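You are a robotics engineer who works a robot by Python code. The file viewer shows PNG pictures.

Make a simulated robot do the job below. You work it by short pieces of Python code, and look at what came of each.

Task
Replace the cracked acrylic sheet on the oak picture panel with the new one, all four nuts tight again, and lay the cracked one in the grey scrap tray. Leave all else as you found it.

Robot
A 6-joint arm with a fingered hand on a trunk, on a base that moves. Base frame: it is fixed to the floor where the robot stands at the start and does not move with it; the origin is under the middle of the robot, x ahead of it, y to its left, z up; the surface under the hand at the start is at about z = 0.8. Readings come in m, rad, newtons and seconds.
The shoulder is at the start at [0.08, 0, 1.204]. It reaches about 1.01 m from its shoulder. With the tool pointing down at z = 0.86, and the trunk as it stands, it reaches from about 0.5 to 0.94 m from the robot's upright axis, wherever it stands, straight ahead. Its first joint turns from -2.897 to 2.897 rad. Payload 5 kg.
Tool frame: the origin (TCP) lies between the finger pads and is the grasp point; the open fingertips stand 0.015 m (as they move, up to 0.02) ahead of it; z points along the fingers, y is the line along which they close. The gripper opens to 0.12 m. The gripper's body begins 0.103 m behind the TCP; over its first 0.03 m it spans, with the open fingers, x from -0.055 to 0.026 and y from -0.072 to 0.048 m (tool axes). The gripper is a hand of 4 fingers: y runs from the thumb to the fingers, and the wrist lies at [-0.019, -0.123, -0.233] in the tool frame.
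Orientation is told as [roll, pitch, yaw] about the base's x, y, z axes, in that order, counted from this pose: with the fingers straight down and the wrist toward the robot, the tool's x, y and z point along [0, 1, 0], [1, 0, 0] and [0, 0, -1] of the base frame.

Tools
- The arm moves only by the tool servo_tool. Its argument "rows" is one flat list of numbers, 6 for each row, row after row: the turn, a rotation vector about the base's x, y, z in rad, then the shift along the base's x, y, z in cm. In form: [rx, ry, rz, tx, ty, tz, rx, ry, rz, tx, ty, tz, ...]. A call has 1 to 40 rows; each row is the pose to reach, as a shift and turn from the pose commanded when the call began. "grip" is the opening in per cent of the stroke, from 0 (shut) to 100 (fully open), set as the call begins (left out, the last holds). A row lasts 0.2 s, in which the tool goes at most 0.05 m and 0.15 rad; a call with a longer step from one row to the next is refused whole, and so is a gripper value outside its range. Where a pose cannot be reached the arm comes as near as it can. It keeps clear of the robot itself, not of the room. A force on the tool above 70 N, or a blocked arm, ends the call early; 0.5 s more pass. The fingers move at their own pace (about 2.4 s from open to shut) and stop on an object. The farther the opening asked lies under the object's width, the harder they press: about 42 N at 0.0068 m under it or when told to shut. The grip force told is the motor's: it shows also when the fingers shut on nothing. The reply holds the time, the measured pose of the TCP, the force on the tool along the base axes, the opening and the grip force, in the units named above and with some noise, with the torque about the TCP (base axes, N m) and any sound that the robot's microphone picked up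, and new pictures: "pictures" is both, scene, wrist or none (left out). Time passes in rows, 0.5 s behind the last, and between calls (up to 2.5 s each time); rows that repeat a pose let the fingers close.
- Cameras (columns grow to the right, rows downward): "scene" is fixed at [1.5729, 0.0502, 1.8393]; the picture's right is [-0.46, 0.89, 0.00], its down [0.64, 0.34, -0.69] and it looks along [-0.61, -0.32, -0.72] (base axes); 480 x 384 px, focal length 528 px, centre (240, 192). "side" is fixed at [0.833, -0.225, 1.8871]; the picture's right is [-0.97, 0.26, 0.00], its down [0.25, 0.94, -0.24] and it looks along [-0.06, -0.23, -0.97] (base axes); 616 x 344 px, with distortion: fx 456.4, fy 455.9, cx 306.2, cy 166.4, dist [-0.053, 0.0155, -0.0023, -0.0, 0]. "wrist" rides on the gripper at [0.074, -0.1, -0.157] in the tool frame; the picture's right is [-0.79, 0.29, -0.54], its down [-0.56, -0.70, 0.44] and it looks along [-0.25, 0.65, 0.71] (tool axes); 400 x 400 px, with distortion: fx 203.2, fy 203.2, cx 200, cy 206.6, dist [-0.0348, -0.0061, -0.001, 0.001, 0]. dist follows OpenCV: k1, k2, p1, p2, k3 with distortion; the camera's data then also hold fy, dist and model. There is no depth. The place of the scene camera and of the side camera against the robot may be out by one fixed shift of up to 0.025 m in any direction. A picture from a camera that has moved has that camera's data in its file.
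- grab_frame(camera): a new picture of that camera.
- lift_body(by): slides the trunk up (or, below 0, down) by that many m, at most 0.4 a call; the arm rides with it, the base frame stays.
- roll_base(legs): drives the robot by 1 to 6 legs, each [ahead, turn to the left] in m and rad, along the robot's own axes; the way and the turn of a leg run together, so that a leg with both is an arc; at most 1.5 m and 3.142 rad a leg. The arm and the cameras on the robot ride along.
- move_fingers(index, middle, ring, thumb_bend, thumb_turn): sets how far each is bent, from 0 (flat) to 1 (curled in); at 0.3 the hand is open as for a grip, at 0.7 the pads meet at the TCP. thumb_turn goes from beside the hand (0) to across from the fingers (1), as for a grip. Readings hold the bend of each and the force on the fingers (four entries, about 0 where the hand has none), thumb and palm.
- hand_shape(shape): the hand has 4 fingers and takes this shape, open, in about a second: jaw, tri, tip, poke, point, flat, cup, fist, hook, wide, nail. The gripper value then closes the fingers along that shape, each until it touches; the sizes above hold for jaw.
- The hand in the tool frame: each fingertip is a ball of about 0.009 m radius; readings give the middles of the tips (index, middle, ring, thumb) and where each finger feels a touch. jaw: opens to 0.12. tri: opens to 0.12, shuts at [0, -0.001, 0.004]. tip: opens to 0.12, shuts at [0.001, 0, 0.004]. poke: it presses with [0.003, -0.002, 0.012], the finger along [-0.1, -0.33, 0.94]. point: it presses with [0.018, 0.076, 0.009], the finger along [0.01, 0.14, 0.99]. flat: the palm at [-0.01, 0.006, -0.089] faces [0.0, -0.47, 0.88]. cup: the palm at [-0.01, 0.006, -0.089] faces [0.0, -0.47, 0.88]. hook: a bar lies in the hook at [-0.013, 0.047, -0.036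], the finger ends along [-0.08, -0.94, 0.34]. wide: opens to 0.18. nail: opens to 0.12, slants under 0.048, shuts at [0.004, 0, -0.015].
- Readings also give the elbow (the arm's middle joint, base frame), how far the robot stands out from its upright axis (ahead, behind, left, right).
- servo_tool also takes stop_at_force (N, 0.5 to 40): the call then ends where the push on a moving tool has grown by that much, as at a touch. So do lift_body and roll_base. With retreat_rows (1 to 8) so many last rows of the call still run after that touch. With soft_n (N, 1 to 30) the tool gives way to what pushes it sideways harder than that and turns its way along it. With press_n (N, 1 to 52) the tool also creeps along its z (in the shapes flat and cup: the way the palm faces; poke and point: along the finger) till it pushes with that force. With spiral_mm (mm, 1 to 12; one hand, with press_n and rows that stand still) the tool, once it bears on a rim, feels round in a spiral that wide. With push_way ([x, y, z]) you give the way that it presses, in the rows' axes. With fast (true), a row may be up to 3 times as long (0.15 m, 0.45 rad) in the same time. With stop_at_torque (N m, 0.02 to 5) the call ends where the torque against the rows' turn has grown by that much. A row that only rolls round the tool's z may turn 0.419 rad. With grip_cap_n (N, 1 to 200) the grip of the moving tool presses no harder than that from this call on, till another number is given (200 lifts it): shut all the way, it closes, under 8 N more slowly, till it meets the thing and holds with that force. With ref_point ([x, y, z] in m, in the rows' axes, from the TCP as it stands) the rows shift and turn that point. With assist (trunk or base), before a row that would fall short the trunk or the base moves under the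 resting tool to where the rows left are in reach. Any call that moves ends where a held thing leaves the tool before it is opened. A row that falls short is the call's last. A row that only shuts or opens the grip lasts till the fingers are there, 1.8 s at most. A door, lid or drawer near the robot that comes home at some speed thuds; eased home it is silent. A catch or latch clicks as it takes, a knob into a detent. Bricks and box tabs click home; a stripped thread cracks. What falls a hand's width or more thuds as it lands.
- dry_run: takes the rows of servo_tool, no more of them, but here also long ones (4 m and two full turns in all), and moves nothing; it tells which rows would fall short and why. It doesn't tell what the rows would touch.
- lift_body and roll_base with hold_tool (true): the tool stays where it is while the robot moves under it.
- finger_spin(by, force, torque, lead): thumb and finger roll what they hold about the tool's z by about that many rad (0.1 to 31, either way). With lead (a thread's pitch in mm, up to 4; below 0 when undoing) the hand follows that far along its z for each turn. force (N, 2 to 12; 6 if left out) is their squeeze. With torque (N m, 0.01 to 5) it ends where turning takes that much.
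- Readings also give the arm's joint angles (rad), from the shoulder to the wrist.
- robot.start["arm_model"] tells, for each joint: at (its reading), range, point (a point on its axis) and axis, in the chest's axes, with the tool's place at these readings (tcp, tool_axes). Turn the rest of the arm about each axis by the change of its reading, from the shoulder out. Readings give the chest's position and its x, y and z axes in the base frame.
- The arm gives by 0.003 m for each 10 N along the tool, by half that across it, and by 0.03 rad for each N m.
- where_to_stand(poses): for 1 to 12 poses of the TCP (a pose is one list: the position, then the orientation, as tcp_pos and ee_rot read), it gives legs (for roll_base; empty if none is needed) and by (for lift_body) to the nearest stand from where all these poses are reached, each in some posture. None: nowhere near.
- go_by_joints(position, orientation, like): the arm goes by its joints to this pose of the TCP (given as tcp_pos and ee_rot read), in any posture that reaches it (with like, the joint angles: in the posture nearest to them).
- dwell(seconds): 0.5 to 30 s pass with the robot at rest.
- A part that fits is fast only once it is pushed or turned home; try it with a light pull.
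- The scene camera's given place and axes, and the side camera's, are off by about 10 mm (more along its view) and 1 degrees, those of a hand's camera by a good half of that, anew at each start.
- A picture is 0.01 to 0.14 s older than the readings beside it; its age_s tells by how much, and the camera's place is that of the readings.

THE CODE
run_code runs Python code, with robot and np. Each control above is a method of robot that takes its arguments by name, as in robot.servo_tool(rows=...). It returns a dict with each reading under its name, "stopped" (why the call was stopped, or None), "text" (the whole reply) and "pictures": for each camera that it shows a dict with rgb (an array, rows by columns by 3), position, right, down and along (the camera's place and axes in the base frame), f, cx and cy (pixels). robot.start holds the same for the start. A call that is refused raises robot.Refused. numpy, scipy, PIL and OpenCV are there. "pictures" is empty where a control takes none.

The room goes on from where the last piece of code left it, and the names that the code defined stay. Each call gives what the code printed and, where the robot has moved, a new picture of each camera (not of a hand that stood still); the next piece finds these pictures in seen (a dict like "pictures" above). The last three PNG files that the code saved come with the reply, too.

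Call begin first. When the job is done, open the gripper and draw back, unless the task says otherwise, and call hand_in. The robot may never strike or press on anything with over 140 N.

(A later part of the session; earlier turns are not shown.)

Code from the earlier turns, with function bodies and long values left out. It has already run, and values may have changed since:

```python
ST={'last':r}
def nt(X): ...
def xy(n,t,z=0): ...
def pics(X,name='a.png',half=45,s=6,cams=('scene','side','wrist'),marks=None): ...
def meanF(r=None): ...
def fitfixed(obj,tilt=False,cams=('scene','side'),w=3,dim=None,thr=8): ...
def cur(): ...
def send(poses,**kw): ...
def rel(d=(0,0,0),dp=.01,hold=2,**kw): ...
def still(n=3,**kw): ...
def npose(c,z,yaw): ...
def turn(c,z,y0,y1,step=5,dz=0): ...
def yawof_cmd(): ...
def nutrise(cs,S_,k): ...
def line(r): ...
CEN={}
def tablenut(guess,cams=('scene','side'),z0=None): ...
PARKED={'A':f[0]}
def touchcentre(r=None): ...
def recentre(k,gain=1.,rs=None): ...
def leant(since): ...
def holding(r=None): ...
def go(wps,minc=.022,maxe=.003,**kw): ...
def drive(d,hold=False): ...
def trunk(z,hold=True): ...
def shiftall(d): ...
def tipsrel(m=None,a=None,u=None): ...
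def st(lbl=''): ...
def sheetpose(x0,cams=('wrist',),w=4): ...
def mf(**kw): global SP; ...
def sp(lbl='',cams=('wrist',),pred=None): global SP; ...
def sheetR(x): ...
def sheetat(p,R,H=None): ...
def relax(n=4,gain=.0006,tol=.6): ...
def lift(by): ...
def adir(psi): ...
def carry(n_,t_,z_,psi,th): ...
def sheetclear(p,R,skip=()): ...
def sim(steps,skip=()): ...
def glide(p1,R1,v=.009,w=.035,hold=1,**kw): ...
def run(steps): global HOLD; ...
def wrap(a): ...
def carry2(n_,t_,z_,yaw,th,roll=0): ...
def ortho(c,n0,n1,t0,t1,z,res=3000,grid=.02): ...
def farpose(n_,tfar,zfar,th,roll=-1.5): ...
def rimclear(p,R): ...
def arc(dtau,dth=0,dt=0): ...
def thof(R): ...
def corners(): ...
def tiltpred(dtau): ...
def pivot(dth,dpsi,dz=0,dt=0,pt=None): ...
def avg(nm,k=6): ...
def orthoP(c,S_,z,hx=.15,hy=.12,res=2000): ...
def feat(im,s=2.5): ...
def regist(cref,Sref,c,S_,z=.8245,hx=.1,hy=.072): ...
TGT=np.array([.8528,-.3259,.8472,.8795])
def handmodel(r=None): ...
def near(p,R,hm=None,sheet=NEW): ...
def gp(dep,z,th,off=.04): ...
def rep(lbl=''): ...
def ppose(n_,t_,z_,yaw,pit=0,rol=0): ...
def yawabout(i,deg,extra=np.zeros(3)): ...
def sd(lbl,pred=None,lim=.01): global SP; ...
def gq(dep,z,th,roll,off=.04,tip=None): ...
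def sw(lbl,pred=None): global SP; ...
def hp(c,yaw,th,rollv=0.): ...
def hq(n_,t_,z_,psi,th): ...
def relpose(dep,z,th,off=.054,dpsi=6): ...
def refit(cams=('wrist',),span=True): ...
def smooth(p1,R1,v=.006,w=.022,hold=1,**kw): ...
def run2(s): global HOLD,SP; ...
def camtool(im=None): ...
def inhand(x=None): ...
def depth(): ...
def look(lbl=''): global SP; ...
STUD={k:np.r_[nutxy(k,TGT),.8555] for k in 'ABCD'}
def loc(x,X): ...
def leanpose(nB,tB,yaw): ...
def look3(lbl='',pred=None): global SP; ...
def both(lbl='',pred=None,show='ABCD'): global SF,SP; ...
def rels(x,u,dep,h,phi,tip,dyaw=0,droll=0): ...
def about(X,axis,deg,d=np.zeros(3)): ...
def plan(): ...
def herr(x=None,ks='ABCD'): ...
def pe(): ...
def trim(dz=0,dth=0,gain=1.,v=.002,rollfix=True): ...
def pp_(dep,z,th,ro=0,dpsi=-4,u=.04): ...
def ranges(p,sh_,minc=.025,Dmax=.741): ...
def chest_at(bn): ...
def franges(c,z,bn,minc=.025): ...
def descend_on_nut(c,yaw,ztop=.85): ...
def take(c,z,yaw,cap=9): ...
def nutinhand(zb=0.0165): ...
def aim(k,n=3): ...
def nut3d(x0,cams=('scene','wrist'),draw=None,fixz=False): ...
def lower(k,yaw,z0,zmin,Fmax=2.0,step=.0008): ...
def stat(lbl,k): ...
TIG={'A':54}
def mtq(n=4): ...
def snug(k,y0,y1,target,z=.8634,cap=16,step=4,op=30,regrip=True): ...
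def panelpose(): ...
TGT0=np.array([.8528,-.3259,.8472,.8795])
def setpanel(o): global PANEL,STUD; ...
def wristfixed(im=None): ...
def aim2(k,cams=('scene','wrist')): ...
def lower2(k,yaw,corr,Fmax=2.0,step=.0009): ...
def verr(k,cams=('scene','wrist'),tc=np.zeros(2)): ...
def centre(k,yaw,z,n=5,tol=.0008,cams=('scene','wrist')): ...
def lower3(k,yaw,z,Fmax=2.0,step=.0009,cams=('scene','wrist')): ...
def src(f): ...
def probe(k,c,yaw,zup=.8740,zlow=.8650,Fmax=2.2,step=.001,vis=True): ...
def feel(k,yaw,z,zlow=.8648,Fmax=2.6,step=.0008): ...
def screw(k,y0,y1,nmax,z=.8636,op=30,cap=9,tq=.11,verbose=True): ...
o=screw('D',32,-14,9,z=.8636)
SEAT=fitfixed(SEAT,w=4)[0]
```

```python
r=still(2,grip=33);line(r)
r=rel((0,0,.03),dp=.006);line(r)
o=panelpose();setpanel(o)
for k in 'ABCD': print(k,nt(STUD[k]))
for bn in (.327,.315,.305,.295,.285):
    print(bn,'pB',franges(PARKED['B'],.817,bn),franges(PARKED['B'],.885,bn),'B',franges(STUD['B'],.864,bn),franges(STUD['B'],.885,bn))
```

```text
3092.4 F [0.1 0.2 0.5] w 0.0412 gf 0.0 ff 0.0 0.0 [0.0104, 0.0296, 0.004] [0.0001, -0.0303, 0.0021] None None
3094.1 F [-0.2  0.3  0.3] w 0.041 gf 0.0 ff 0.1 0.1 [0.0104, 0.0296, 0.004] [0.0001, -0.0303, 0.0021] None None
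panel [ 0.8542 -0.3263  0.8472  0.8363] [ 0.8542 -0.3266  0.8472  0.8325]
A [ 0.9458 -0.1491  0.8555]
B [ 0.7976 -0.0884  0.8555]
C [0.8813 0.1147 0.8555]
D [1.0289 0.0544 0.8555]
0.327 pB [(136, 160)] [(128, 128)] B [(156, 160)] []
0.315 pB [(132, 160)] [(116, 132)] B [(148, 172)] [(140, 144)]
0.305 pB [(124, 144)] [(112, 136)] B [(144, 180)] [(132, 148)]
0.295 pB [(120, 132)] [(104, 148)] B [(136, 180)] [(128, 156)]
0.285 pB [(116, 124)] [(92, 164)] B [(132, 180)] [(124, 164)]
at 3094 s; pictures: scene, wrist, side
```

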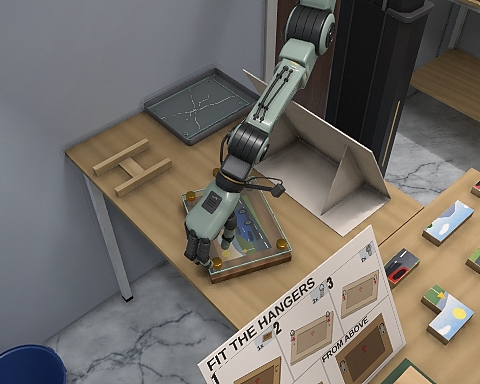

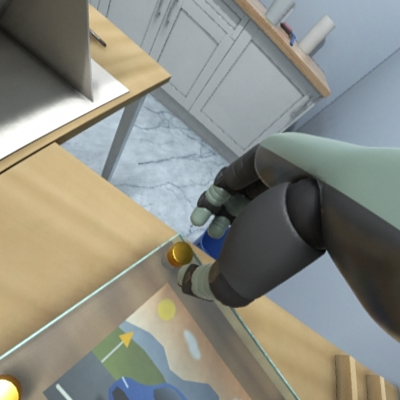

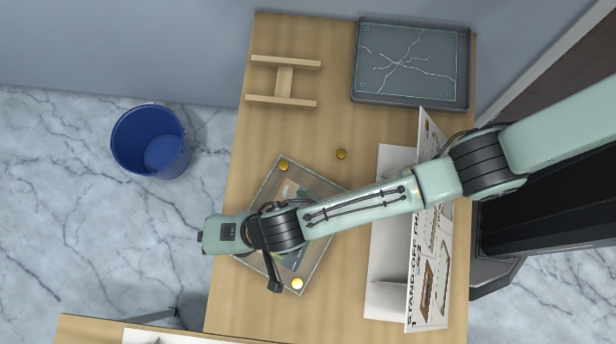

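```python
PB=np.array([.6955,-.4692])
sim([('tool',*npose(xy(1.0,0.0,0),.90,45)),('tool',*npose(xy(.95,-.04,0),.895,80)),('base',-.028),('tool',*npose(xy(.89,-.08,0),.89,110)),('tool',*npose(PB,.885,128)),('tool',*npose(PB,.817,128)),('tool',*npose(PB,.882,128)),('tool',*npose(STUD['B'],.884,144)),('tool',*npose(STUD['B'],.877,150)),('tool',*npose(STUD['B'],.872,166)),('tool',*npose(STUD['B'],.864,176)),('tool',*npose(STUD['B'],.864,140))])
```

```text
tool err 0.0000 j4 1.04 j6 1.00 j7 0.78 [-0.18  0.38  0.    1.12  0.44 -1.   -0.78] {'card': (0.035, 'fore')}
tool err 0.0000 j4 1.02 j6 1.36 j7 1.48 [-0.05  0.44  0.    1.02  0.65 -1.36 -1.48] {'card': (0.037, 'fore')}
base err 0.0000 j4 0.85 j6 1.35 j7 1.52 [-0.05  0.53  0.    0.85  0.66 -1.31 -1.52] {'card': (0.048, 'fore')}
tool err 0.0000 j4 0.81 j6 1.62 j7 1.99 [-0.01  0.55  0.    0.81  0.6  -1.62 -1.99] {}
tool err 0.0000 j4 0.84 j6 1.92 j7 2.40 [ 0.18  0.43  0.    1.    0.42 -1.92 -2.4 ] {'card': (0.038, 'fore')}
tool err 0.0000 j4 0.57 j6 1.86 j7 2.52 [ 0.18  0.55  0.    0.57  0.4  -1.64 -2.52] {'card': (0.033, 'fore'), 'table': (-0.0, 'hand')}
tool err 0.0000 j4 0.71 j6 1.91 j7 2.49 [ 0.18  0.43  0.    0.98  0.42 -1.91 -2.4 ] {'card': (0.033, 'fore'), 'table': (0.016, 'hand')}
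tool err 0.0000 j4 1.00 j6 1.93 j7 2.40 [-0.09  0.41  0.    1.03  0.42 -1.93 -2.4 ] {'card': (0.034, 'fore')}
tool err 0.0000 j4 0.96 j6 1.93 j7 2.50 [-0.11  0.44  0.    0.96  0.38 -1.93 -2.5 ] {'card': (0.036, 'fore')}
tool err 0.0000 j4 0.87 j6 1.95 j7 2.73 [-0.17  0.49  0.    0.87  0.25 -1.95 -2.73] {'card': (0.039, 'fore'), 'table': (0.055, 'hand')}
tool err 0.0000 j4 0.80 j6 1.95 j7 2.88 [-0.21  0.51  0.    0.8   0.16 -1.93 -2.88] {'card': (0.045, 'hand'), 'table': (0.047, 'hand')}
tool err 0.0000 j4 0.80 j6 1.93 j7 2.82 [-0.07  0.42  0.    0.96  0.44 -1.85 -2.38] {'card': (0.028, 'fore'), 'table': (0.047, 'hand')}
at 3094 s; pictures: none, as the robot has not moved
```

```python
t0=ST['last']['t']
go([npose(xy(1.0,0.0,0),.90,45),npose(xy(.95,-.04,0),.895,80)],dp=.015,dr=.06)
r=drive(-.028,True);print(r['joint angles'])
r=go([npose(xy(.89,-.08,0),.89,110),npose(PB,.885,128)],dp=.015,dr=.06)
r=still(2,grip=36);line(r);print(r['joint angles'],leant(t0))
o=panelpose();setpanel(o);SEAT=fitfixed(SEAT,w=4)[0];SEAT=fitfixed(SEAT)[0];print(SEAT)
print(tablenut(PB))
print({k:nutrise([avg('scene',4)],TGT,k) for k in 'ACD'})
bn=nt(np.r_[r['robot x, y, heading'][:2],0])[0];print(bn,franges(PB,.817,bn),franges(STUD['B'],.864,bn))
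```

```text
route True {'card': (0.035, 'fore'), 'card2': (0.145, 'cam'), 'table': (0.078, 'hand'), 'wall': (0.347, 'upper')}
base None [ 0.2978 -0.1807  0.    ] -0.0282
[-0.045, 0.531, 0.0, 0.85, 0.66, -1.295, -1.527]
route True {'card': (0.038, 'fore'), 'card2': (0.271, 'hand'), 'table': (0.068, 'hand'), 'wall': (0.223, 'cam')}
3107.9 F [-0.1  0.1  0.2] w 0.044 gf 0.1 ff 0.1 0.1 [0.0115, 0.0309, 0.0031] [-0.0003, -0.0321, 0.0032] None None
[0.187, 0.435, 0.0, 0.99, 0.424, -1.916, -2.398] False
panel [ 0.8541 -0.3264  0.8472  0.835 ] [ 0.8541 -0.3264  0.8472  0.8353]
[ 0.8545 -0.3273  0.8469  0.8339]
(array([ 0.6965, -0.4694]), [24, 0], 0.02)
{'A': np.float64(-1.27), 'C': np.float64(-1.5), 'D': np.float64(-1.78)}
0.29800447618988973 [(120, 136)] [(136, 180)]
at 3108 s; pictures: scene, wrist, side
```

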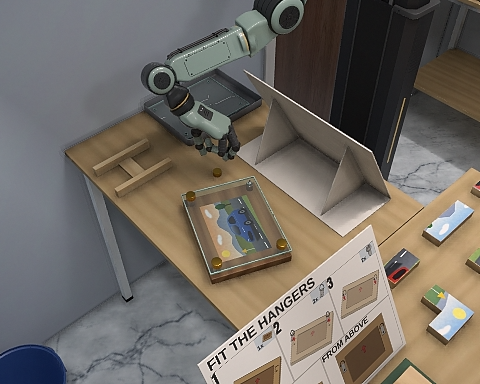

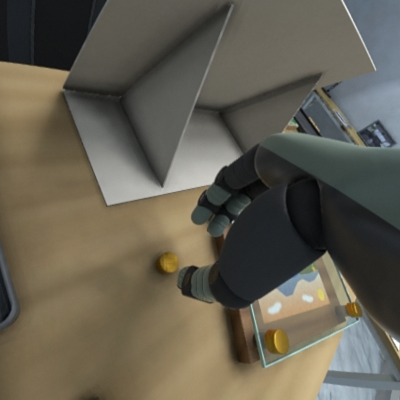

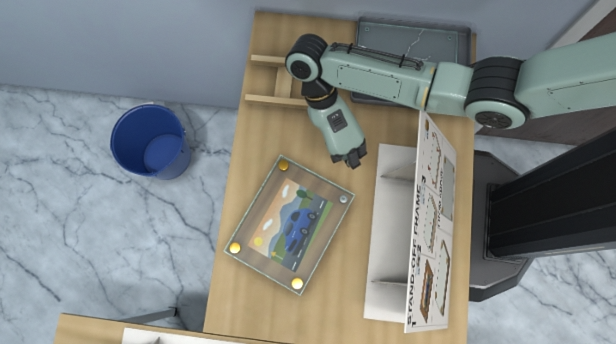

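```python
t0=ST['last']['t']
c,z=descend_on_nut([.6957,-.4693],128);print(c,z,leant(t0))
pics(np.r_[c,.81],'a.png',half=30,s=8)
```

```text
wrist nut (array([ 0.695 , -0.4722]), [24], 0.51) cam-cmd [ 0.0003 -0.0021  0.0001]
0.8228 -0.3 0.1 0.8234; 0.8216 -0.0 0.1 0.8209; 0.8204 0.2 0.1 0.8214; 0.8192 -0.1 0.1 0.821; 0.818 1.2 0.1 0.8188; 0.8168 -0.1 0.1 0.8186; 0.8156 -0.1 0.1 0.8173; 0.8144 5.0 3.1 0.8161; 
3115.1 F [-1.5  0.6  4.5] w 0.0443 gf 0.1 ff 0.9 3.1 [0.0115, 0.0309, 0.0031] [-0.0004, -0.0311, 0.0032] [0.0149, 0.0324, 0.0146] [0.0048, -0.0359, 0.015]
[ 0.6952 -0.4697] 0.8144000000000001 False
at 3115 s; pictures: scene, wrist, side, a.png
```

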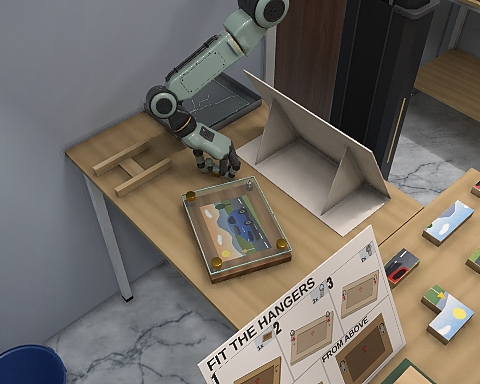

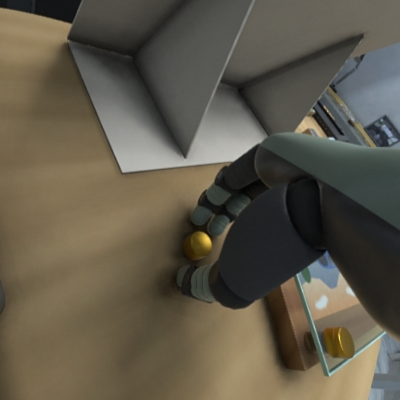

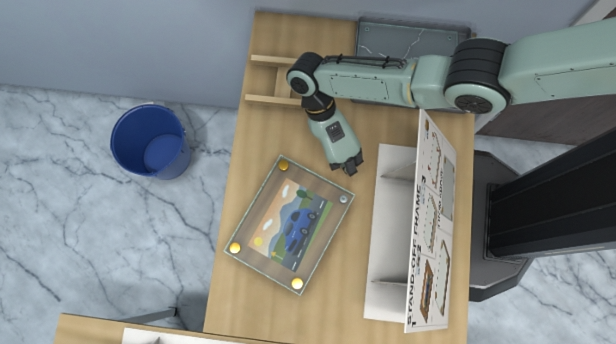

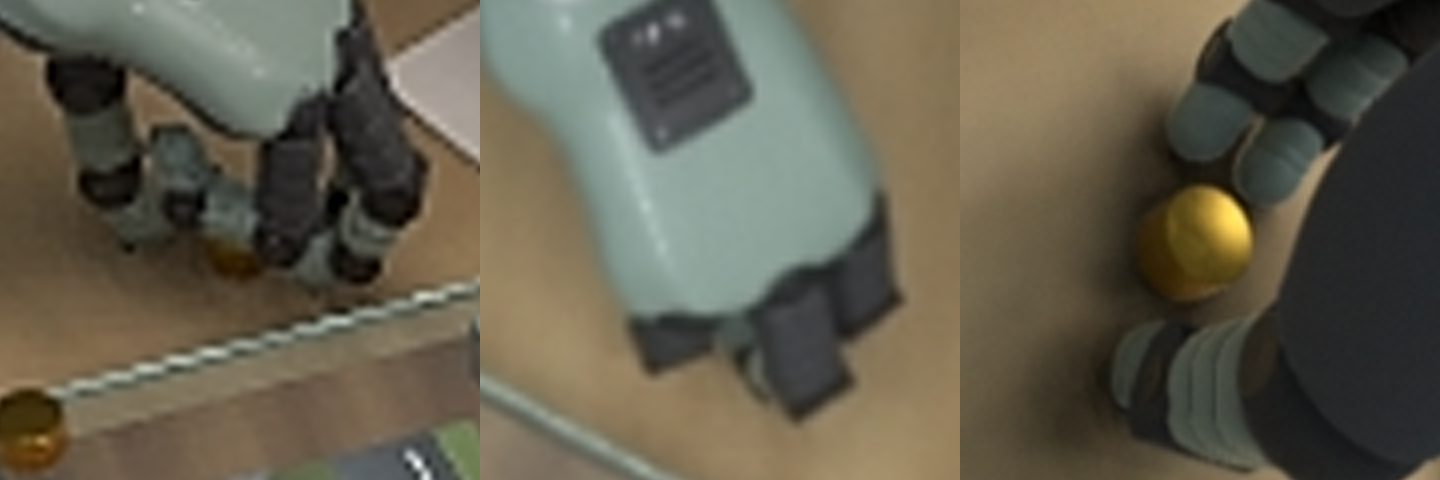

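```python
z=.8158
for i in range(4):
    z+=.0008;r=send([npose(c,z,128)]*3);print(round(z,4),meanF().round(1),r['finger forces'],r['tcp_pos'],camtool()[0].round(4))
    if max(r['finger forces'])<.5 and meanF()[2]<1: break
ok=take(c,z+.0003,128);print(ok)
pics(cur()[0]-[0,0,.008],'a.png',half=30,s=8)
```

```text
0.8166 [-0.1 -0.   0. ] [0.0, 0.0, 0.0, 0.1, 0.0, 0.0] [0.6966, -0.4702, 0.8159] [ 0.6956 -0.4709  0.8173]
3119.2 F [ 0.2 -0.3  0. ] w 0.0192 gf 8.7 ff 3.1 6.6 [0.0122, 0.0162, 0.0042] [-0.0009, -0.0189, 0.0029] [0.0077, 0.0111, 0.0044] [-0.001, -0.0117, 0.0025]
centre [-0.      0.0012] True [[0.0077, 0.0111, 0.0044], [-0.0072, 0.0114, 0.0048], None, [-0.001, -0.0117, 0.0025]]
3121.1 F [-0.4  0.1 -0.5] w 0.0192 gf 9.4 ff 3.2 6.5 [0.0122, 0.0162, 0.0042] [-0.0009, -0.0189, 0.0029] [0.0082, 0.0112, 0.0037] [-0.0007, -0.0116, 0.0027]
centre [0.0003 0.0014] True
True
at 3121 s; pictures: scene, wrist, side, a.png
```

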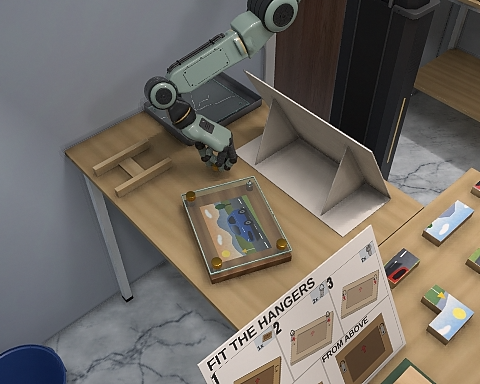

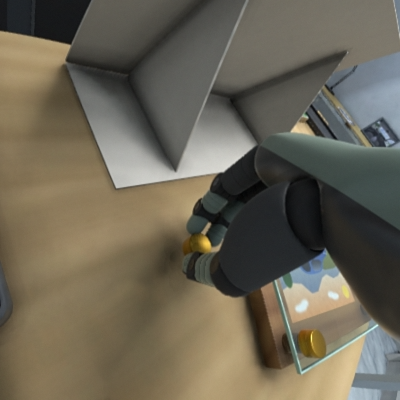

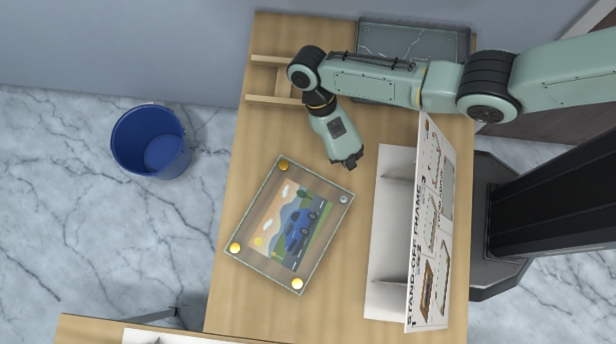

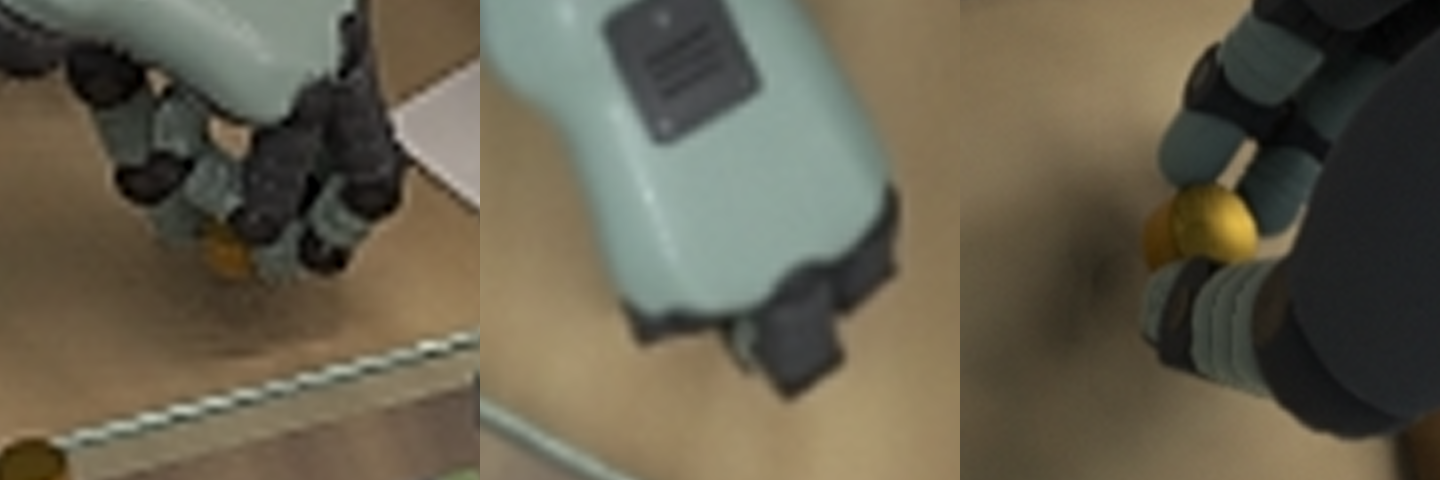

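```python
t0=ST['last']['t']
CEN['B']=STUD['B'][:2].copy()
r=go([npose(c,.883,128),npose(CEN['B'],.884,144),npose(CEN['B'],.8795,150),npose(CEN['B'],.8775,164)],dp=.01,dr=.05)
line(r);print(leant(t0),r['joint angles'])
aim2('B')
```

```text
route True {'card': (0.033, 'fore'), 'card2': (0.304, 'hand'), 'table': (0.045, 'hand'), 'wall': (0.223, 'cam')}
3127.9 F [-0.3  0.1 -0.8] w 0.0187 gf 8.8 ff 3.6 7.1 [0.0111, 0.0171, 0.0037] [0.0001, -0.0194, 0.0032] [0.007, 0.0123, 0.0037] [-0.0009, -0.0118, 0.0032]
False [-0.161, 0.478, 0.0, 0.895, 0.269, -1.965, -2.697]
fit (array([ 0.8557, -0.3241,  0.8473,  0.84  ]), [57], 0.03) tc [-0.9  1.8] cam-cmd [-0.6  0.6  0.6] tilt [-0.26  0.22] 
  nut-stud by wrist+touch [-0.3 -0.1  5.7] by silhouettes [-0.8 -1.6  5.7] ([19, 14], 0.27)
at 3129 s; pictures: scene, wrist, side, a.png
```

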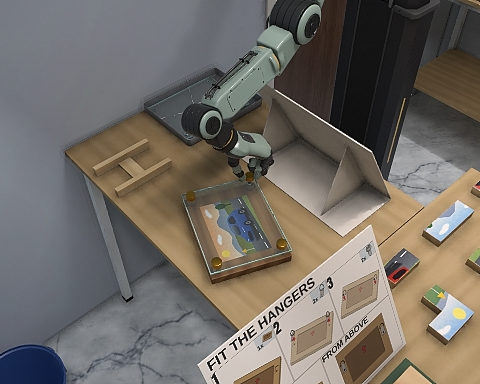

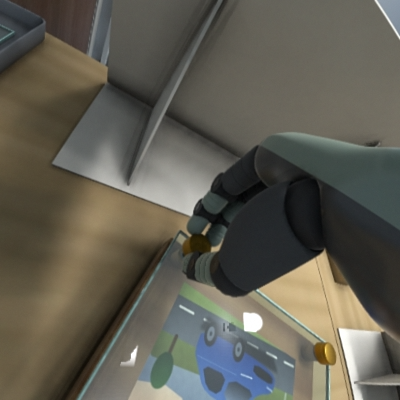

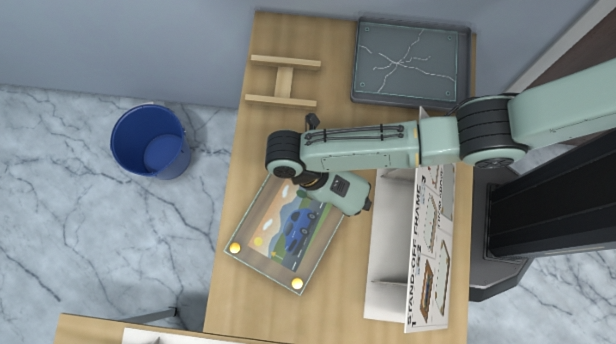

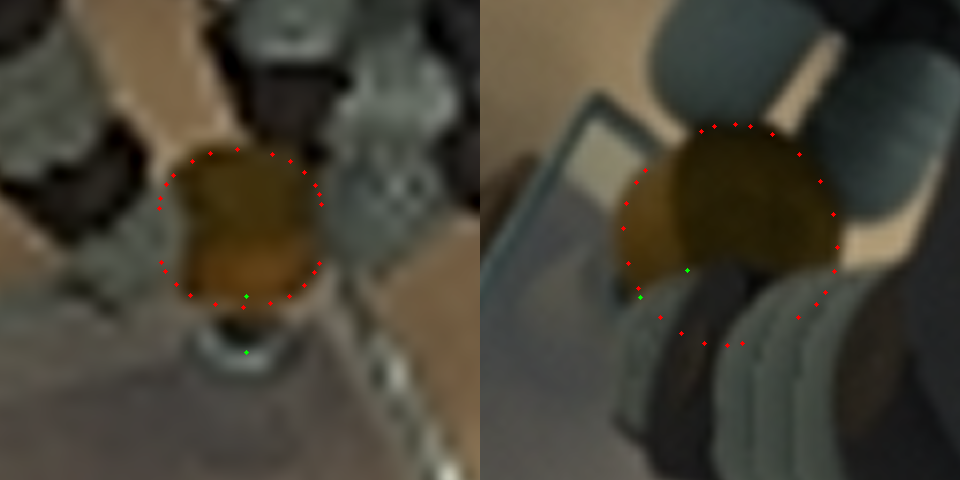

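```python
def lower4(k,yaw,z,zlow=.8640,Fmax=2.6,step=.0008,tgt=np.array([.0003,.0001])):
    while z>zlow:
        z-=step;r=send([npose(CEN[k],z,yaw)]*3);F=meanF();tc=touchcentre(r);e,e1,e2,ok=verr(k,('scene','wrist'),.5*tc if tc is not None else np.zeros(2))
        print('z %.4f'%z,'F',F.round(1),'tcp',r['tcp_pos'],'err',(e1*1e3).round(1),(e2*1e3).round(1),'tz',[t[2] for t in (r.get('touch') or []) if t],CEN[k].round(4))
        if F[2]>Fmax or np.linalg.norm(F[:2])>3 or not holding(r): break
        d=e2[:2]-tgt
        if e2[2]>-.0005 and ok and .0005<np.linalg.norm(d)<.004: CEN[k]=CEN[k]-.45*d
    return z
CEN['B']=CEN['B']+[.0006,.0009]
z=lower4('B',164,.8775)
```

```text
z 0.8767 F [ 0.   0.  -0.7] tcp [0.7225, -0.355, 0.8762] err [ 0.7 -0.4  5.4] [ 0.3 -1.3  5.5] tz [0.0044, 0.0033, 0.0037] [ 0.7214 -0.3535]
z 0.8759 F [-0.2 -0.1 -0.4] tcp [0.7217, -0.3541, 0.8759] err [0.4 0.6 3.9] [-0.3 -0.   4.3] tz [0.0037, 0.0041, 0.0031] [ 0.7214 -0.3528]
z 0.8751 F [ 0.2  0.1 -0.7] tcp [0.722, -0.3518, 0.8744] err [0.4 0.6 3.9] [-0.5  0.1  3.3] tz [0.0041, 0.0044, 0.0033] [ 0.7217 -0.3528]
z 0.8743 F [-0.4 -0.4 -0.3] tcp [0.7228, -0.353, 0.8747] err [1.2 0.8 3.3] [0.7 0.3 3.4] tz [0.0047, 0.0042, 0.0028] [ 0.722  -0.3528]
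z 0.8735 F [-0.3 -0.5 -0.5] tcp [0.7228, -0.3533, 0.8719] err [1.1 0.7 2.3] [ 1.  -0.7  3. ] tz [0.0031, 0.0039, 0.003] [ 0.722  -0.3528]
z 0.8727 F [-0.2  0.2 -0.6] tcp [0.7218, -0.3536, 0.873] err [0.2 0.5 1.4] [-0.5 -0.6  1.9] tz [0.0043, 0.0047, 0.0037] [ 0.7217 -0.3524]
z 0.8719 F [ 0.4  0.3 -0.2] tcp [0.7238, -0.3541, 0.8728] err [1.4 0.5 2. ] [ 0.9 -0.3  1.7] tz [0.0044, 0.0036, 0.0036] [ 0.7221 -0.3521]
z 0.8711 F [ 0.2  0.4 -0.5] tcp [0.7229, -0.3513, 0.8708] err [0.8 1.1 0.5] [0.1 1.1 0.3] tz [0.0045, 0.0035, 0.0026] [ 0.7218 -0.3519]
z 0.8703 F [-0.1  0.1 -0.2] tcp [0.7229, -0.3513, 0.8708] err [0.6 0.8 0.5] [0.1 0.8 0.4] tz [0.0038, 0.0039, 0.0027] [ 0.7218 -0.3523]
z 0.8695 F [ 0.3 -0.3 -0.2] tcp [0.7221, -0.3527, 0.8707] err [ 0.4  1.4 -1.6] [ 0.1  0.5 -1.3] tz [0.0036, 0.0037, 0.0024] [ 0.7219 -0.3527]
z 0.8687 F [-0.4 -0.1  0.1] tcp [0.7223, -0.3527, 0.8708] err [ 1.4  1.2 -1.1] [ 0.4  0.5 -1.4] tz [0.004, 0.0037, 0.0027] [ 0.7219 -0.3527]
z 0.8679 F [-0.  -0.2 -0.1] tcp [0.7223, -0.3546, 0.8676] err [ 0.6  0.7 -2.9] [ 0.1 -0.1 -2.9] tz [0.0035, 0.0039, 0.003] [ 0.7219 -0.3527]
z 0.8671 F [ 0.2 -0.3 -0.6] tcp [0.722, -0.3537, 0.8674] err [ 1.3 -0.7 -2.3] [ 1.  -1.6 -2.5] tz [0.0039, 0.0039, 0.0029] [ 0.7219 -0.3527]
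z 0.8663 F [-0.3  0.1 -0.9] tcp [0.7229, -0.3518, 0.8655] err [ 1.4  0.4 -5.1] [ 0.9 -0.8 -4.9] tz [0.0047, 0.0037, 0.0025] [ 0.7219 -0.3527]
z 0.8655 F [-0.1  0.4 -0.5] tcp [0.723, -0.3518, 0.8652] err [ 1.3 -0.1 -5.1] [ 0.9 -0.9 -4.7] tz [0.0037, 0.0044, 0.0031] [ 0.7219 -0.3527]
z 0.8647 F [ 0.8 -1.7  1.8] tcp [0.7223, -0.3535, 0.8656] err [ 1.3  0.4 -5.8] [ 0.9 -0.9 -4.7] tz [0.0044, 0.0034, 0.0032] [ 0.7219 -0.3527]
z 0.8639 F [-0.1 -1.4  3.1] tcp [0.7223, -0.3535, 0.8654] err [ 1.3 -0.  -5.7] [ 1.  -1.  -4.5] tz [0.0035, 0.0043, 0.0025] [ 0.7219 -0.3527]
at 3141 s; pictures: scene, wrist, side
```

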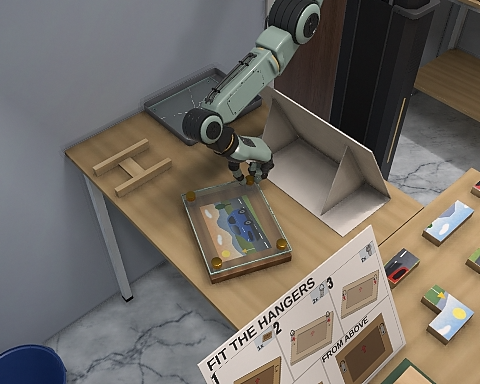

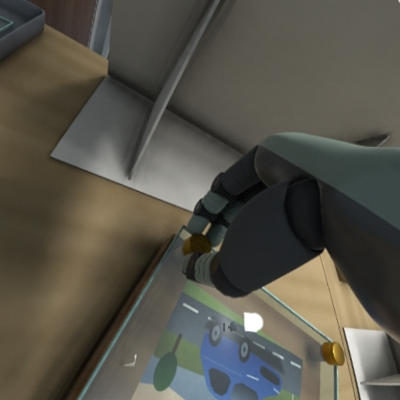

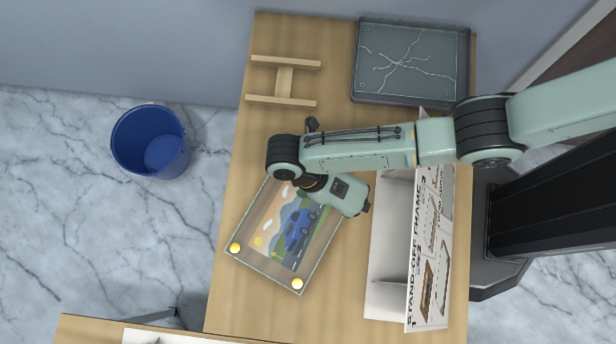

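```python
t0=ST['last']['t']
z=.8640
CEN['B']=CEN['B']+[0,-.0003]
r=send([npose(CEN['B'],z,164)]+turn(CEN['B'],z,164,138,4),stop_at_torque=.2);line(r);print(r['wrist_torque'],yawof_cmd())
r=send([npose(CEN['B'],z,138)]*3);line(r)
for dz in (.001,.002,.003,.004,.005):
    r=send([npose(CEN['B'],z+dz,138)]*3);print(dz,meanF().round(1),r['tcp_pos'],[t[2] for t in r['touch'] if t])
    if meanF()[2]<-3.3: break
r=send([npose(CEN['B'],z+.001,138)]*3);line(r);print(touchcentre(r),leant(t0))
pics(STUD['B'],'a.png',half=30,s=8)
```

```text
3143.0 F [-1.7  0.9  3.3] w 0.0202 gf 9.3 ff 4.9 6.5 [0.0111, 0.0171, 0.0037] [-0.0003, -0.0188, 0.0027] [0.0077, 0.0112, 0.0034] [-0.0018, -0.0109, 0.0024]
[0.02, -0.01, 0.03] 137.72519406223657
3143.6 F [-2.5  0.5  3.5] w 0.0202 gf 8.8 ff 5.4 6.8 [0.0111, 0.0171, 0.0037] [-0.0003, -0.0184, 0.0028] [0.006, 0.0125, 0.0038] [-0.0017, -0.0106, 0.0025]
0.001 [-2.  -0.6  2. ] [0.7218, -0.3531, 0.8647] [0.0039, 0.0036, 0.0031]
0.002 [-1.9 -1.5  1.9] [0.7219, -0.3531, 0.8648] [0.0037, 0.0039, 0.003]
0.003 [-2.5 -0.6 -1.7] [0.7227, -0.3539, 0.8656] [0.0042, 0.0047, 0.003]
0.004 [-1.9  0.9 -4. ] [0.7228, -0.3543, 0.8661] [0.0034, 0.0035, 0.0036]
3147.1 F [-2.6  0.9  0.6] w 0.0199 gf 8.8 ff 5.8 5.8 [0.0108, 0.0183, 0.0035] [-0.0007, -0.0179, 0.0027] [0.007, 0.0115, 0.0044] [-0.0016, -0.0095, 0.0032]
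[-0.0003  0.0022] False
at 3147 s; pictures: scene, wrist, side, a.png
```

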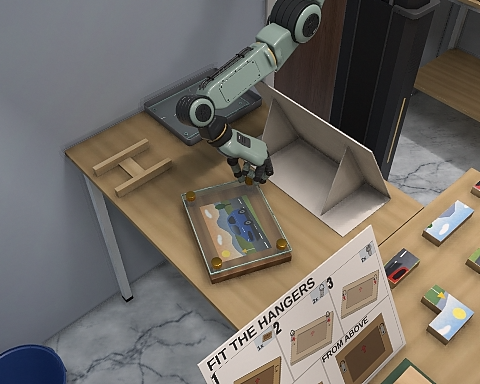

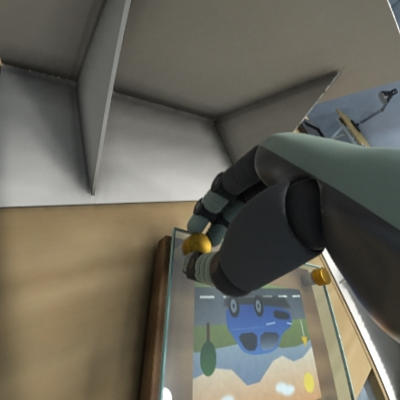

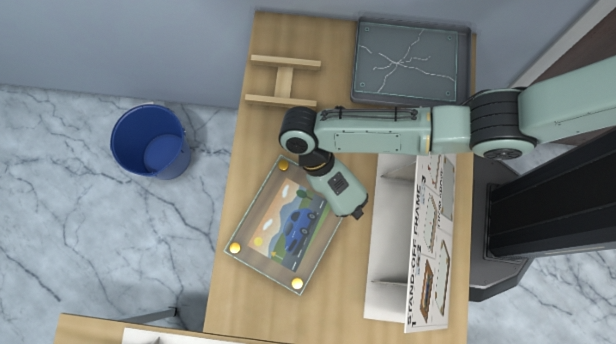

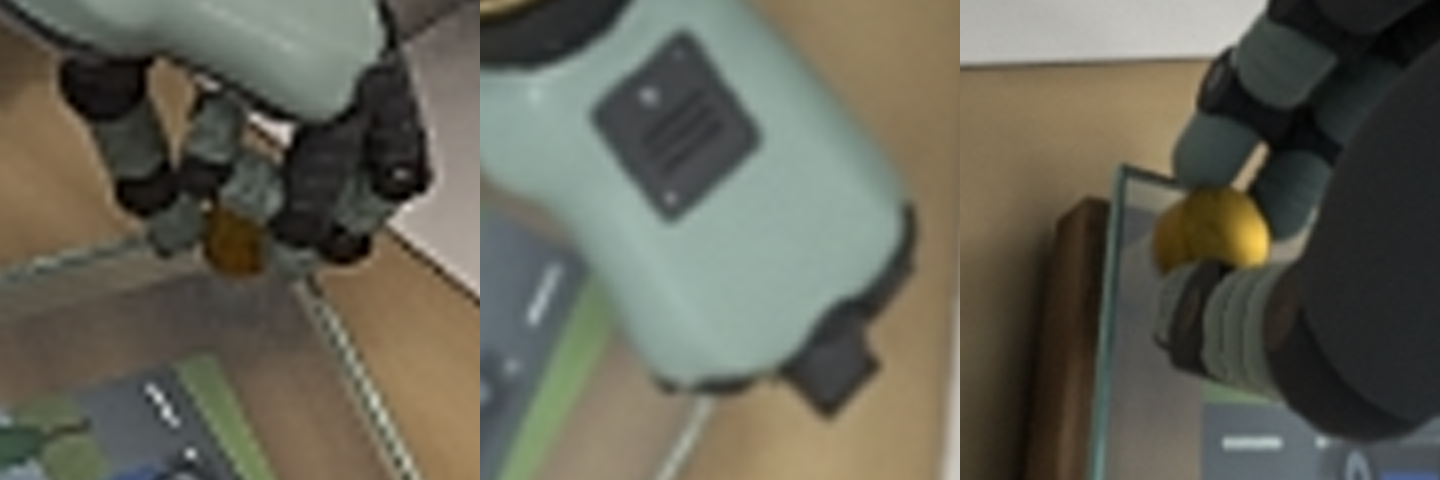

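```python
TIG['B']=26
CEN['B']=CEN['B']+[-.0007,.0003]
o=screw('B',174,138,16,z=.8640)
print(o,TIG)
```

```text
62 F [0.8 0.3 0.5] [-0.2, -0.5, 0.2] Tz 0.03 -0.04 ff [4.3, 4.0] 7.6 tc [1.8 1.3] [0.5 1.5] tz [0.0036, 0.0033, 0.0027] [ 0.7212 -0.3527]
98 F [-1.8  1.1  0.1] [-1.0, 1.7, 1.1] Tz 0.02 0.04 ff [3.8, 4.6] 5.0 tc [-0.6 -0.9] [-0.6  0.2] tz [0.0033, 0.005, 0.0042] [ 0.7206 -0.3526]
134 F [ 0.  -1.1  0.3] [-0.3, -0.4, -0.4] Tz 0.0 0.01 ff [3.9, 4.0] 7.7 tc [-0.4  1. ] [-0.2  1. ] tz [0.0035, 0.0055, 0.003] [ 0.721  -0.3527]
170 F [-0.4 -0.1  0.7] [1.3, 2.0, -0.2] Tz 0.0 0.06 ff [3.4, 4.9] 6.9 tc [-0.4 -1.3] [-1.4 -1.1] tz [0.0057, 0.0045, 0.0036] [ 0.721  -0.3525]
206 F [-0.3  0.6  0.5] [-3.5, -1.1, -0.1] Tz 0.02 0.01 ff [3.4, 3.7] 5.2 tc [-0.6  1.3] [-0.7  2.4] tz [0.0061, 0.0052, 0.0037] [ 0.7217 -0.3529]
242 F [1.1 0.4 0. ] [2.4, -2.0, 0.4] Tz -0.02 0.01 ff [3.9, 4.4] 9.4 tc [-0.1  0.9] [0.5 0.2] tz [0.0054, 0.0055, 0.0049] [ 0.7216 -0.3523]
278 F [-1.4  0.4  0.5] [-2.2, 1.4, -0.1] Tz -0.02 0.01 ff [3.5, 3.3] 4.5 tc [ 0.3 -0.2] [ 0.9 -0.5] tz [0.0047, 0.0044, 0.0032] [ 0.7215 -0.3524]
314 F [0.5 0.3 1. ] [1.6, 0.8, 0.3] Tz 0.05 0.04 ff [2.4, 3.8] 5.4 tc [-0.2 -1.4] [-1.8 -1.6] tz [0.0045, 0.0051, 0.0031] [ 0.7215 -0.3528]
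350 F [-0.6 -0.4  0.3] [-3.5, -2.1, 0.0] Tz 0.02 0.05 ff [4.5, 2.6] 5.8 tc [-1.8  1.6] [-0.3  1.8] tz [0.0052, 0.0055, 0.003] [ 0.7222 -0.3533]
386 F [-1.  -0.2  0.3] [-0.3, -1.1, -0.2] Tz 0.03 0.06 ff [3.6, 1.8] 5.4 tc [-0.5  2.6] [1.3 1.5] tz [0.0057, 0.004, 0.0035] [ 0.7224 -0.3527]
422 F [ 1.  -0.9  0.3] [-0.5, -0.6, 2.5] Tz -0.02 0.02 ff [5.6, 4.3] 8.5 tc [ 0.2 -0.1] [-0.6  0.1] tz [0.004, 0.0043, 0.0038] [ 0.7219 -0.3522]
458 F [-0.1  0.6  0.9] [-2.1, 1.4, 0.6] Tz 0.01 0.02 ff [3.6, 2.5] 4.4 tc [ 0.1 -0.1] [-0.1  0.4] tz [0.0055, 0.0045, 0.0028] [ 0.7221 -0.3523]
494 F [-0.5 -1.   0.3] [-0.7, 0.6, -0.1] Tz -0.01 0.03 ff [3.6, 4.4] 6.9 tc [-1.8 -0.8] [-0.6 -0.3] tz [0.0049, 0.0053, 0.0032] [ 0.7222 -0.3525]
530 F [-1.9 -1.1 -0.7] [-0.3, -1.1, 1.1] Tz 0.02 -0.03 ff [4.9, 3.4] 6.9 tc [0.5 0.6] [-0.1  1.7] tz [0.0057, 0.0048, 0.0038] [ 0.7228 -0.3526]
566 F [ 1.2 -0.1  0.9] [-0.7, -0.2, 0.3] Tz 0.04 0.04 ff [4.4, 2.9] 6.3 tc [1.  1.3] [0.5 1.6] tz [0.0052, 0.0053, 0.0043] [ 0.7226 -0.3524]
602 F [ 1.1 -0.1 -0.2] [0.2, -3.5, 1.4] Tz 0.0 0.02 ff [4.4, 2.6] 8.5 tc [-0.3  1.7] [0.9 1.2] tz [0.0051, 0.0045, 0.0035] [ 0.7222 -0.3522]
False {'A': 1619.3727259706031, 'C': 1621.3065368081407, 'D': 1606.7366801094845, 'B': 601.9278242021944}
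at 3232 s; pictures: scene, wrist, side
```

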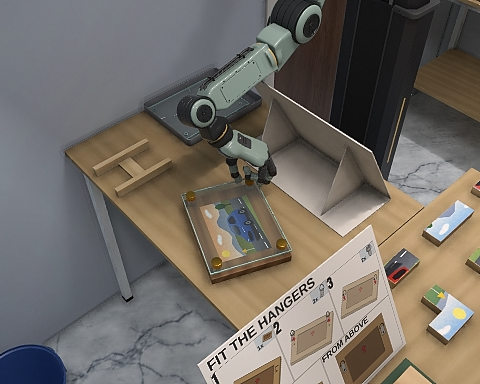

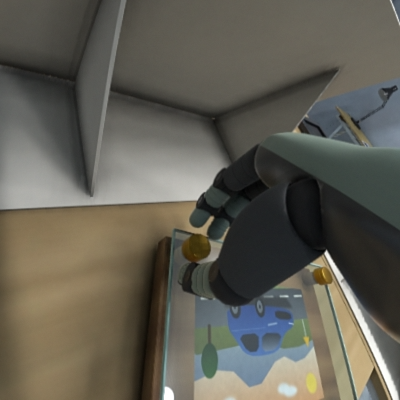

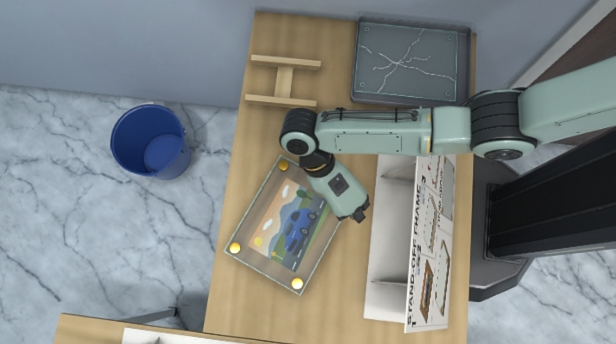

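```python
o=screw('B',174,138,18,z=.8634)
print(o,TIG)
```

```text
638 F [-1.7  1.9 -0.8] [1.3, 0.7, 0.0] Tz 0.0 0.03 ff [5.5, 4.7] 7.7 tc [1.8 0.8] [ 2.2 -0.1] tz [0.0042, 0.0045, 0.0037] [ 0.7219 -0.352 ]
674 F [ 0.  -0.5  0.3] [2.7, -0.3, -0.2] Tz 0.01 0.04 ff [3.7, 3.7] 7.9 tc [-0.   0.3] [-0.7  0.6] tz [0.0044, 0.0038, 0.003] [ 0.7212 -0.3524]
710 F [ 0.5 -0.1  0.3] [2.0, 0.8, 3.6] Tz 0.01 0.06 ff [4.4, 5.7] 9.0 tc [1.5 0.1] [0.7 0.6] tz [0.005, 0.0051, 0.0043] [ 0.7214 -0.3524]
746 F [ 0.7 -0.1 -0.2] [-0.7, 2.5, 0.2] Tz -0.01 0.03 ff [3.5, 4.7] 4.5 tc [-1.  -0.6] [-0.5 -0.2] tz [0.0049, 0.0055, 0.0035] [ 0.721  -0.3526]
782 F [-0.9  0.3 -0.8] [0.6, -0.1, -0.2] Tz 0.01 0.0 ff [4.8, 5.5] 8.0 tc [0.3 1.8] [0.2 2. ] tz [0.004, 0.0056, 0.0029] [ 0.7214 -0.3528]
818 F [-1.  -0.4 -0.3] [-0.5, 0.8, -0.7] Tz 0.01 0.05 ff [5.0, 3.0] 6.4 tc [1.  0.7] [-0.2  0.1] tz [0.0048, 0.0036, 0.0031] [ 0.7211 -0.3524]
854 F [-0.6  0.4 -0.2] [-3.2, -0.8, -0.2] Tz 0.03 0.05 ff [2.9, 3.7] 4.9 tc [-2.3  0.7] [-1.8  0.2] tz [0.0047, 0.005, 0.0037] [ 0.7209 -0.3525]
890 F [-0.9  0.1  0.3] [-1.2, 2.0, -0.4] Tz -0.05 0.04 ff [4.4, 4.3] 6.1 tc [0.9 0.6] [0.3 0.5] tz [0.0063, 0.0045, 0.0025] [ 0.7217 -0.3521]
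926 F [-1.4 -0.2  0.6] [0.9, -1.2, 0.8] Tz 0.01 -0.01 ff [3.9, 1.8] 5.4 tc [2.  0.3] [0.2 0.2] tz [0.0047, 0.0043, 0.0035] [ 0.7215 -0.3522]
962 F [-1.8 -0.9  0. ] [-0.2, 1.2, 1.4] Tz -0.01 0.01 ff [4.8, 3.1] 5.5 tc [-0.6 -0.4] [-0.9 -0.2] tz [0.0061, 0.004, 0.0032] [ 0.7211 -0.3525]
998 F [ 0.1  0.3 -0.4] [-0.8, -0.6, -0.7] Tz 0.02 0.02 ff [5.2, 4.3] 8.2 tc [0.4 1.5] [-1.3  0.9] tz [0.0047, 0.0054, 0.0036] [ 0.7215 -0.3526]
1034 F [ 0.2 -0.4  0. ] [1.1, 0.7, 0.5] Tz 0.05 -0.01 ff [3.9, 6.1] 8.7 tc [1.  0.1] [ 1.2 -0.2] tz [0.0051, 0.0048, 0.004] [ 0.7216 -0.3523]
1070 F [-1.5  0.4  1.1] [-1.1, 0.6, -0.2] Tz -0.04 0.01 ff [2.7, 3.1] 4.5 tc [-0.  -1.3] [ 0.  -0.7] tz [0.0038, 0.0056, 0.0033] [ 0.7213 -0.3527]
1106 F [-1.1 -0.1 -0.7] [-2.8, 0.1, 0.9] Tz 0.01 0.02 ff [3.8, 3.7] 4.5 tc [-0.4  0.7] [-0.2  1.9] tz [0.0035, 0.0047, 0.0027] [ 0.7216 -0.3532]
1142 F [-0.5  0.2  0.4] [0.0, 0.9, 0.4] Tz 0.02 0.03 ff [3.8, 5.0] 7.8 tc [-0.6  0.1] [-0.5  0.7] tz [0.0045, 0.0052, 0.003] [ 0.7215 -0.3529]
1178 F [-2.   1.8 -0.5] [-1.5, -0.3, 0.2] Tz -0.02 0.03 ff [3.5, 3.6] 5.3 tc [-0.6  1.5] [-0.2  2.2] tz [0.0036, 0.0053, 0.0033] [ 0.7217 -0.3528]
1214 F [ 1.2 -0.3  0.3] [-0.6, -1.4, -0.3] Tz -0.04 0.02 ff [5.8, 3.7] 9.1 tc [1.2 1. ] [-0.   1.2] tz [0.005, 0.0039, 0.004] [ 0.7216 -0.3523]
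1250 F [0.2 0.6 0. ] [2.2, 1.2, 0.4] Tz 0.04 0.02 ff [3.7, 5.4] 7.3 tc [ 1.2 -0.4] [ 0.3 -1.8] tz [0.0051, 0.0052, 0.003] [ 0.7213 -0.3522]
False {'A': 1619.3727259706031, 'C': 1621.3065368081407, 'D': 1606.7366801094845, 'B': 1249.832302484785}
at 3323 s; pictures: scene, wrist, side
```

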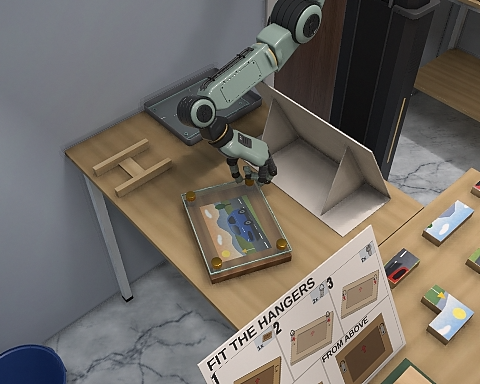

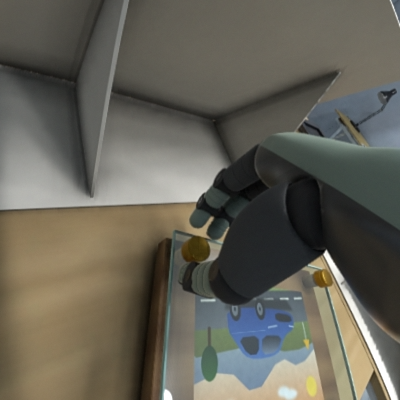

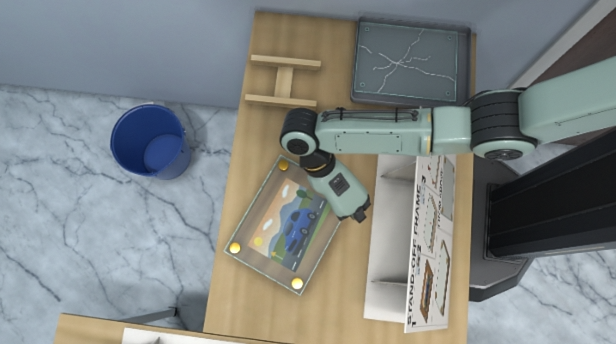

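```python
o=screw('B',174,138,15,z=.8630)
print(o,TIG)
```

```text
1286 F [-1.9  0.7  0.1] [-3.0, 1.1, -0.4] Tz 0.06 0.04 ff [4.0, 6.5] 6.8 tc [-1.7  0.4] [-1.5  0.4] tz [0.0041, 0.0053, 0.0045] [ 0.7213 -0.3529]
1322 F [-2.6  0.8  0.5] [-0.6, 0.4, 0.2] Tz -0.01 0.02 ff [4.1, 4.6] 6.8 tc [-0.6  1.6] [0.8 0.5] tz [0.0043, 0.0067, 0.0029] [ 0.7219 -0.3526]
1358 F [-1.8  0.5 -0.1] [-3.6, -1.5, 0.0] Tz 0.04 0.04 ff [4.5, 2.7] 6.0 tc [-0.9  2. ] [1.3 1.2] tz [0.0051, 0.0063, 0.0026] [ 0.7218 -0.3524]
1394 F [-3.2  1.3  0.3] [-1.8, 0.0, -0.4] Tz 0.01 0.05 ff [7.4, 3.6] 8.2 tc [0.7 1.3] [1.4 1.3] tz [0.006, 0.0039, 0.0033] [ 0.7215 -0.3521]
1430 F [-0.5  0.3  0.6] [-0.9, 1.5, 0.0] Tz -0.01 0.02 ff [5.3, 3.3] 6.1 tc [-0.6  0.4] [-0.2 -0.7] tz [0.0063, 0.0054, 0.0042] [ 0.721 -0.352]
1466 F [-0.4  0.6  0.2] [0.7, -0.2, 1.2] Tz -0.03 -0.01 ff [3.3, 3.6] 6.0 tc [ 0.2 -0.1] [-0.5  0.4] tz [0.0054, 0.0036, 0.0032] [ 0.7213 -0.3521]
1502 F [ 0.7  0.9 -0.4] [-1.0, -1.1, 0.7] Tz -0.02 0.04 ff [5.7, 3.0] 8.3 tc [0.3 0.9] [1.3 1.4] tz [0.0047, 0.0044, 0.0045] [ 0.7214 -0.3522]
1538 F [-1.2  1.   0. ] [1.7, 0.7, 0.2] Tz -0.02 -0.01 ff [4.5, 4.0] 8.0 tc [ 1.7 -3. ] [ 0.3 -1.6] tz [0.0048, 0.0041, 0.0037] [ 0.721  -0.3521]
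1574 F [-0.9 -0.3  1.6] [0.3, -0.8, 0.1] Tz -0.01 0.03 ff [3.3, 5.4] 7.3 tc [-1.3 -0.4] [-1.9  0.4] tz [0.0051, 0.0047, 0.0042] [ 0.7212 -0.3533]
1610 F [-0.5 -0.2  0.4] [-1.4, 0.8, 0.1] Tz 0.03 0.05 ff [4.3, 5.1] 7.7 tc [0.4 1.1] [1.1 1.7] tz [0.0049, 0.007, 0.0033] [ 0.7218 -0.3532]
1646 F [-2.6  0.2  0.1] [-3.8, -0.5, -0.4] Tz 0.0 0.05 ff [7.3, 4.0] 7.1 tc [-1.3  0. ] [-0.6  2. ] tz [0.0054, 0.0061, 0.0032] [ 0.7214 -0.353 ]
  >> 3383.4 stopped in row 6: the torque grew by the amount asked; the commanded pose is now the measured one
STOPPED stopped in row 6: the torque grew by the amount asked; the commanded pose is now the measured one
1675 F [-1.5  0.2  0.1] [-0.8, -0.3, 0.2] Tz 0.03 0.11 ff [7.7, 4.7] 8.5 tc [1.7 0.3] [-0.6 -0.2] tz [0.0047, 0.0044, 0.0029] [ 0.7216 -0.3526]
True {'A': 1619.3727259706031, 'C': 1621.3065368081407, 'D': 1606.7366801094845, 'B': 1675.3896912207224}
at 3383 s; pictures: scene, wrist, side
```

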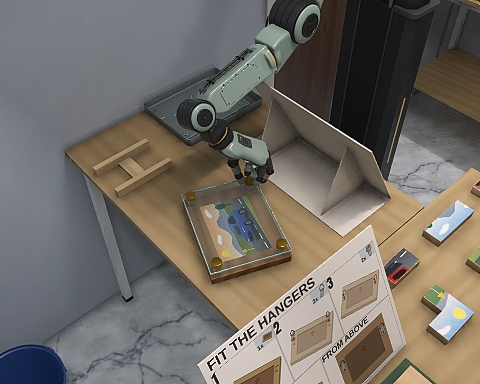

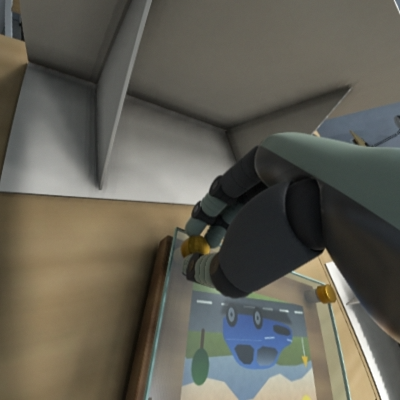

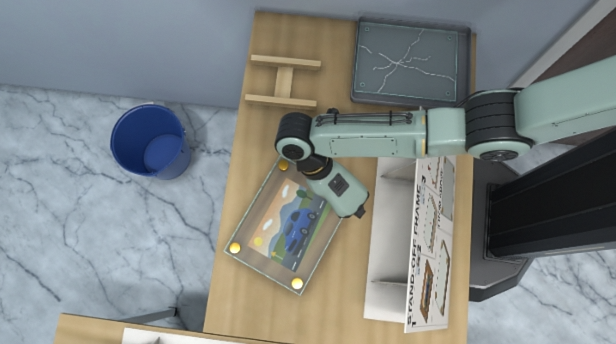

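```python
SEAT=fitfixed(SEAT,w=4)[0]
print(snug('B',170,146,.16,z=.8630))
```

```text
start T 0.010 [0.4 0.3 0.1] [4.5, 5.5, 0.1, 0.0, 9.8]
turned 4 T 0.043 [-0.6 -1.   0. ] ff [7.6, 8.1] 14.2 tips [0.0108, 0.0147] [0.0007, -0.0187] panel 0.01 deg
turned 8 T 0.123 [-2.8 -4.9  1.2] ff [9.4, 7.0] 14.0 tips [0.0108, 0.0147] [-0.0009, -0.0182] panel -0.01 deg
turned 12 T 0.117 [-2.1 -0.1 -2.6] ff [8.9, 8.6] 12.7 tips [0.0108, 0.0147] [-0.0009, -0.0182] panel -1.35 deg
(158, np.float64(0.11666666666666665))
at 3394 s; pictures: scene, wrist, side
```

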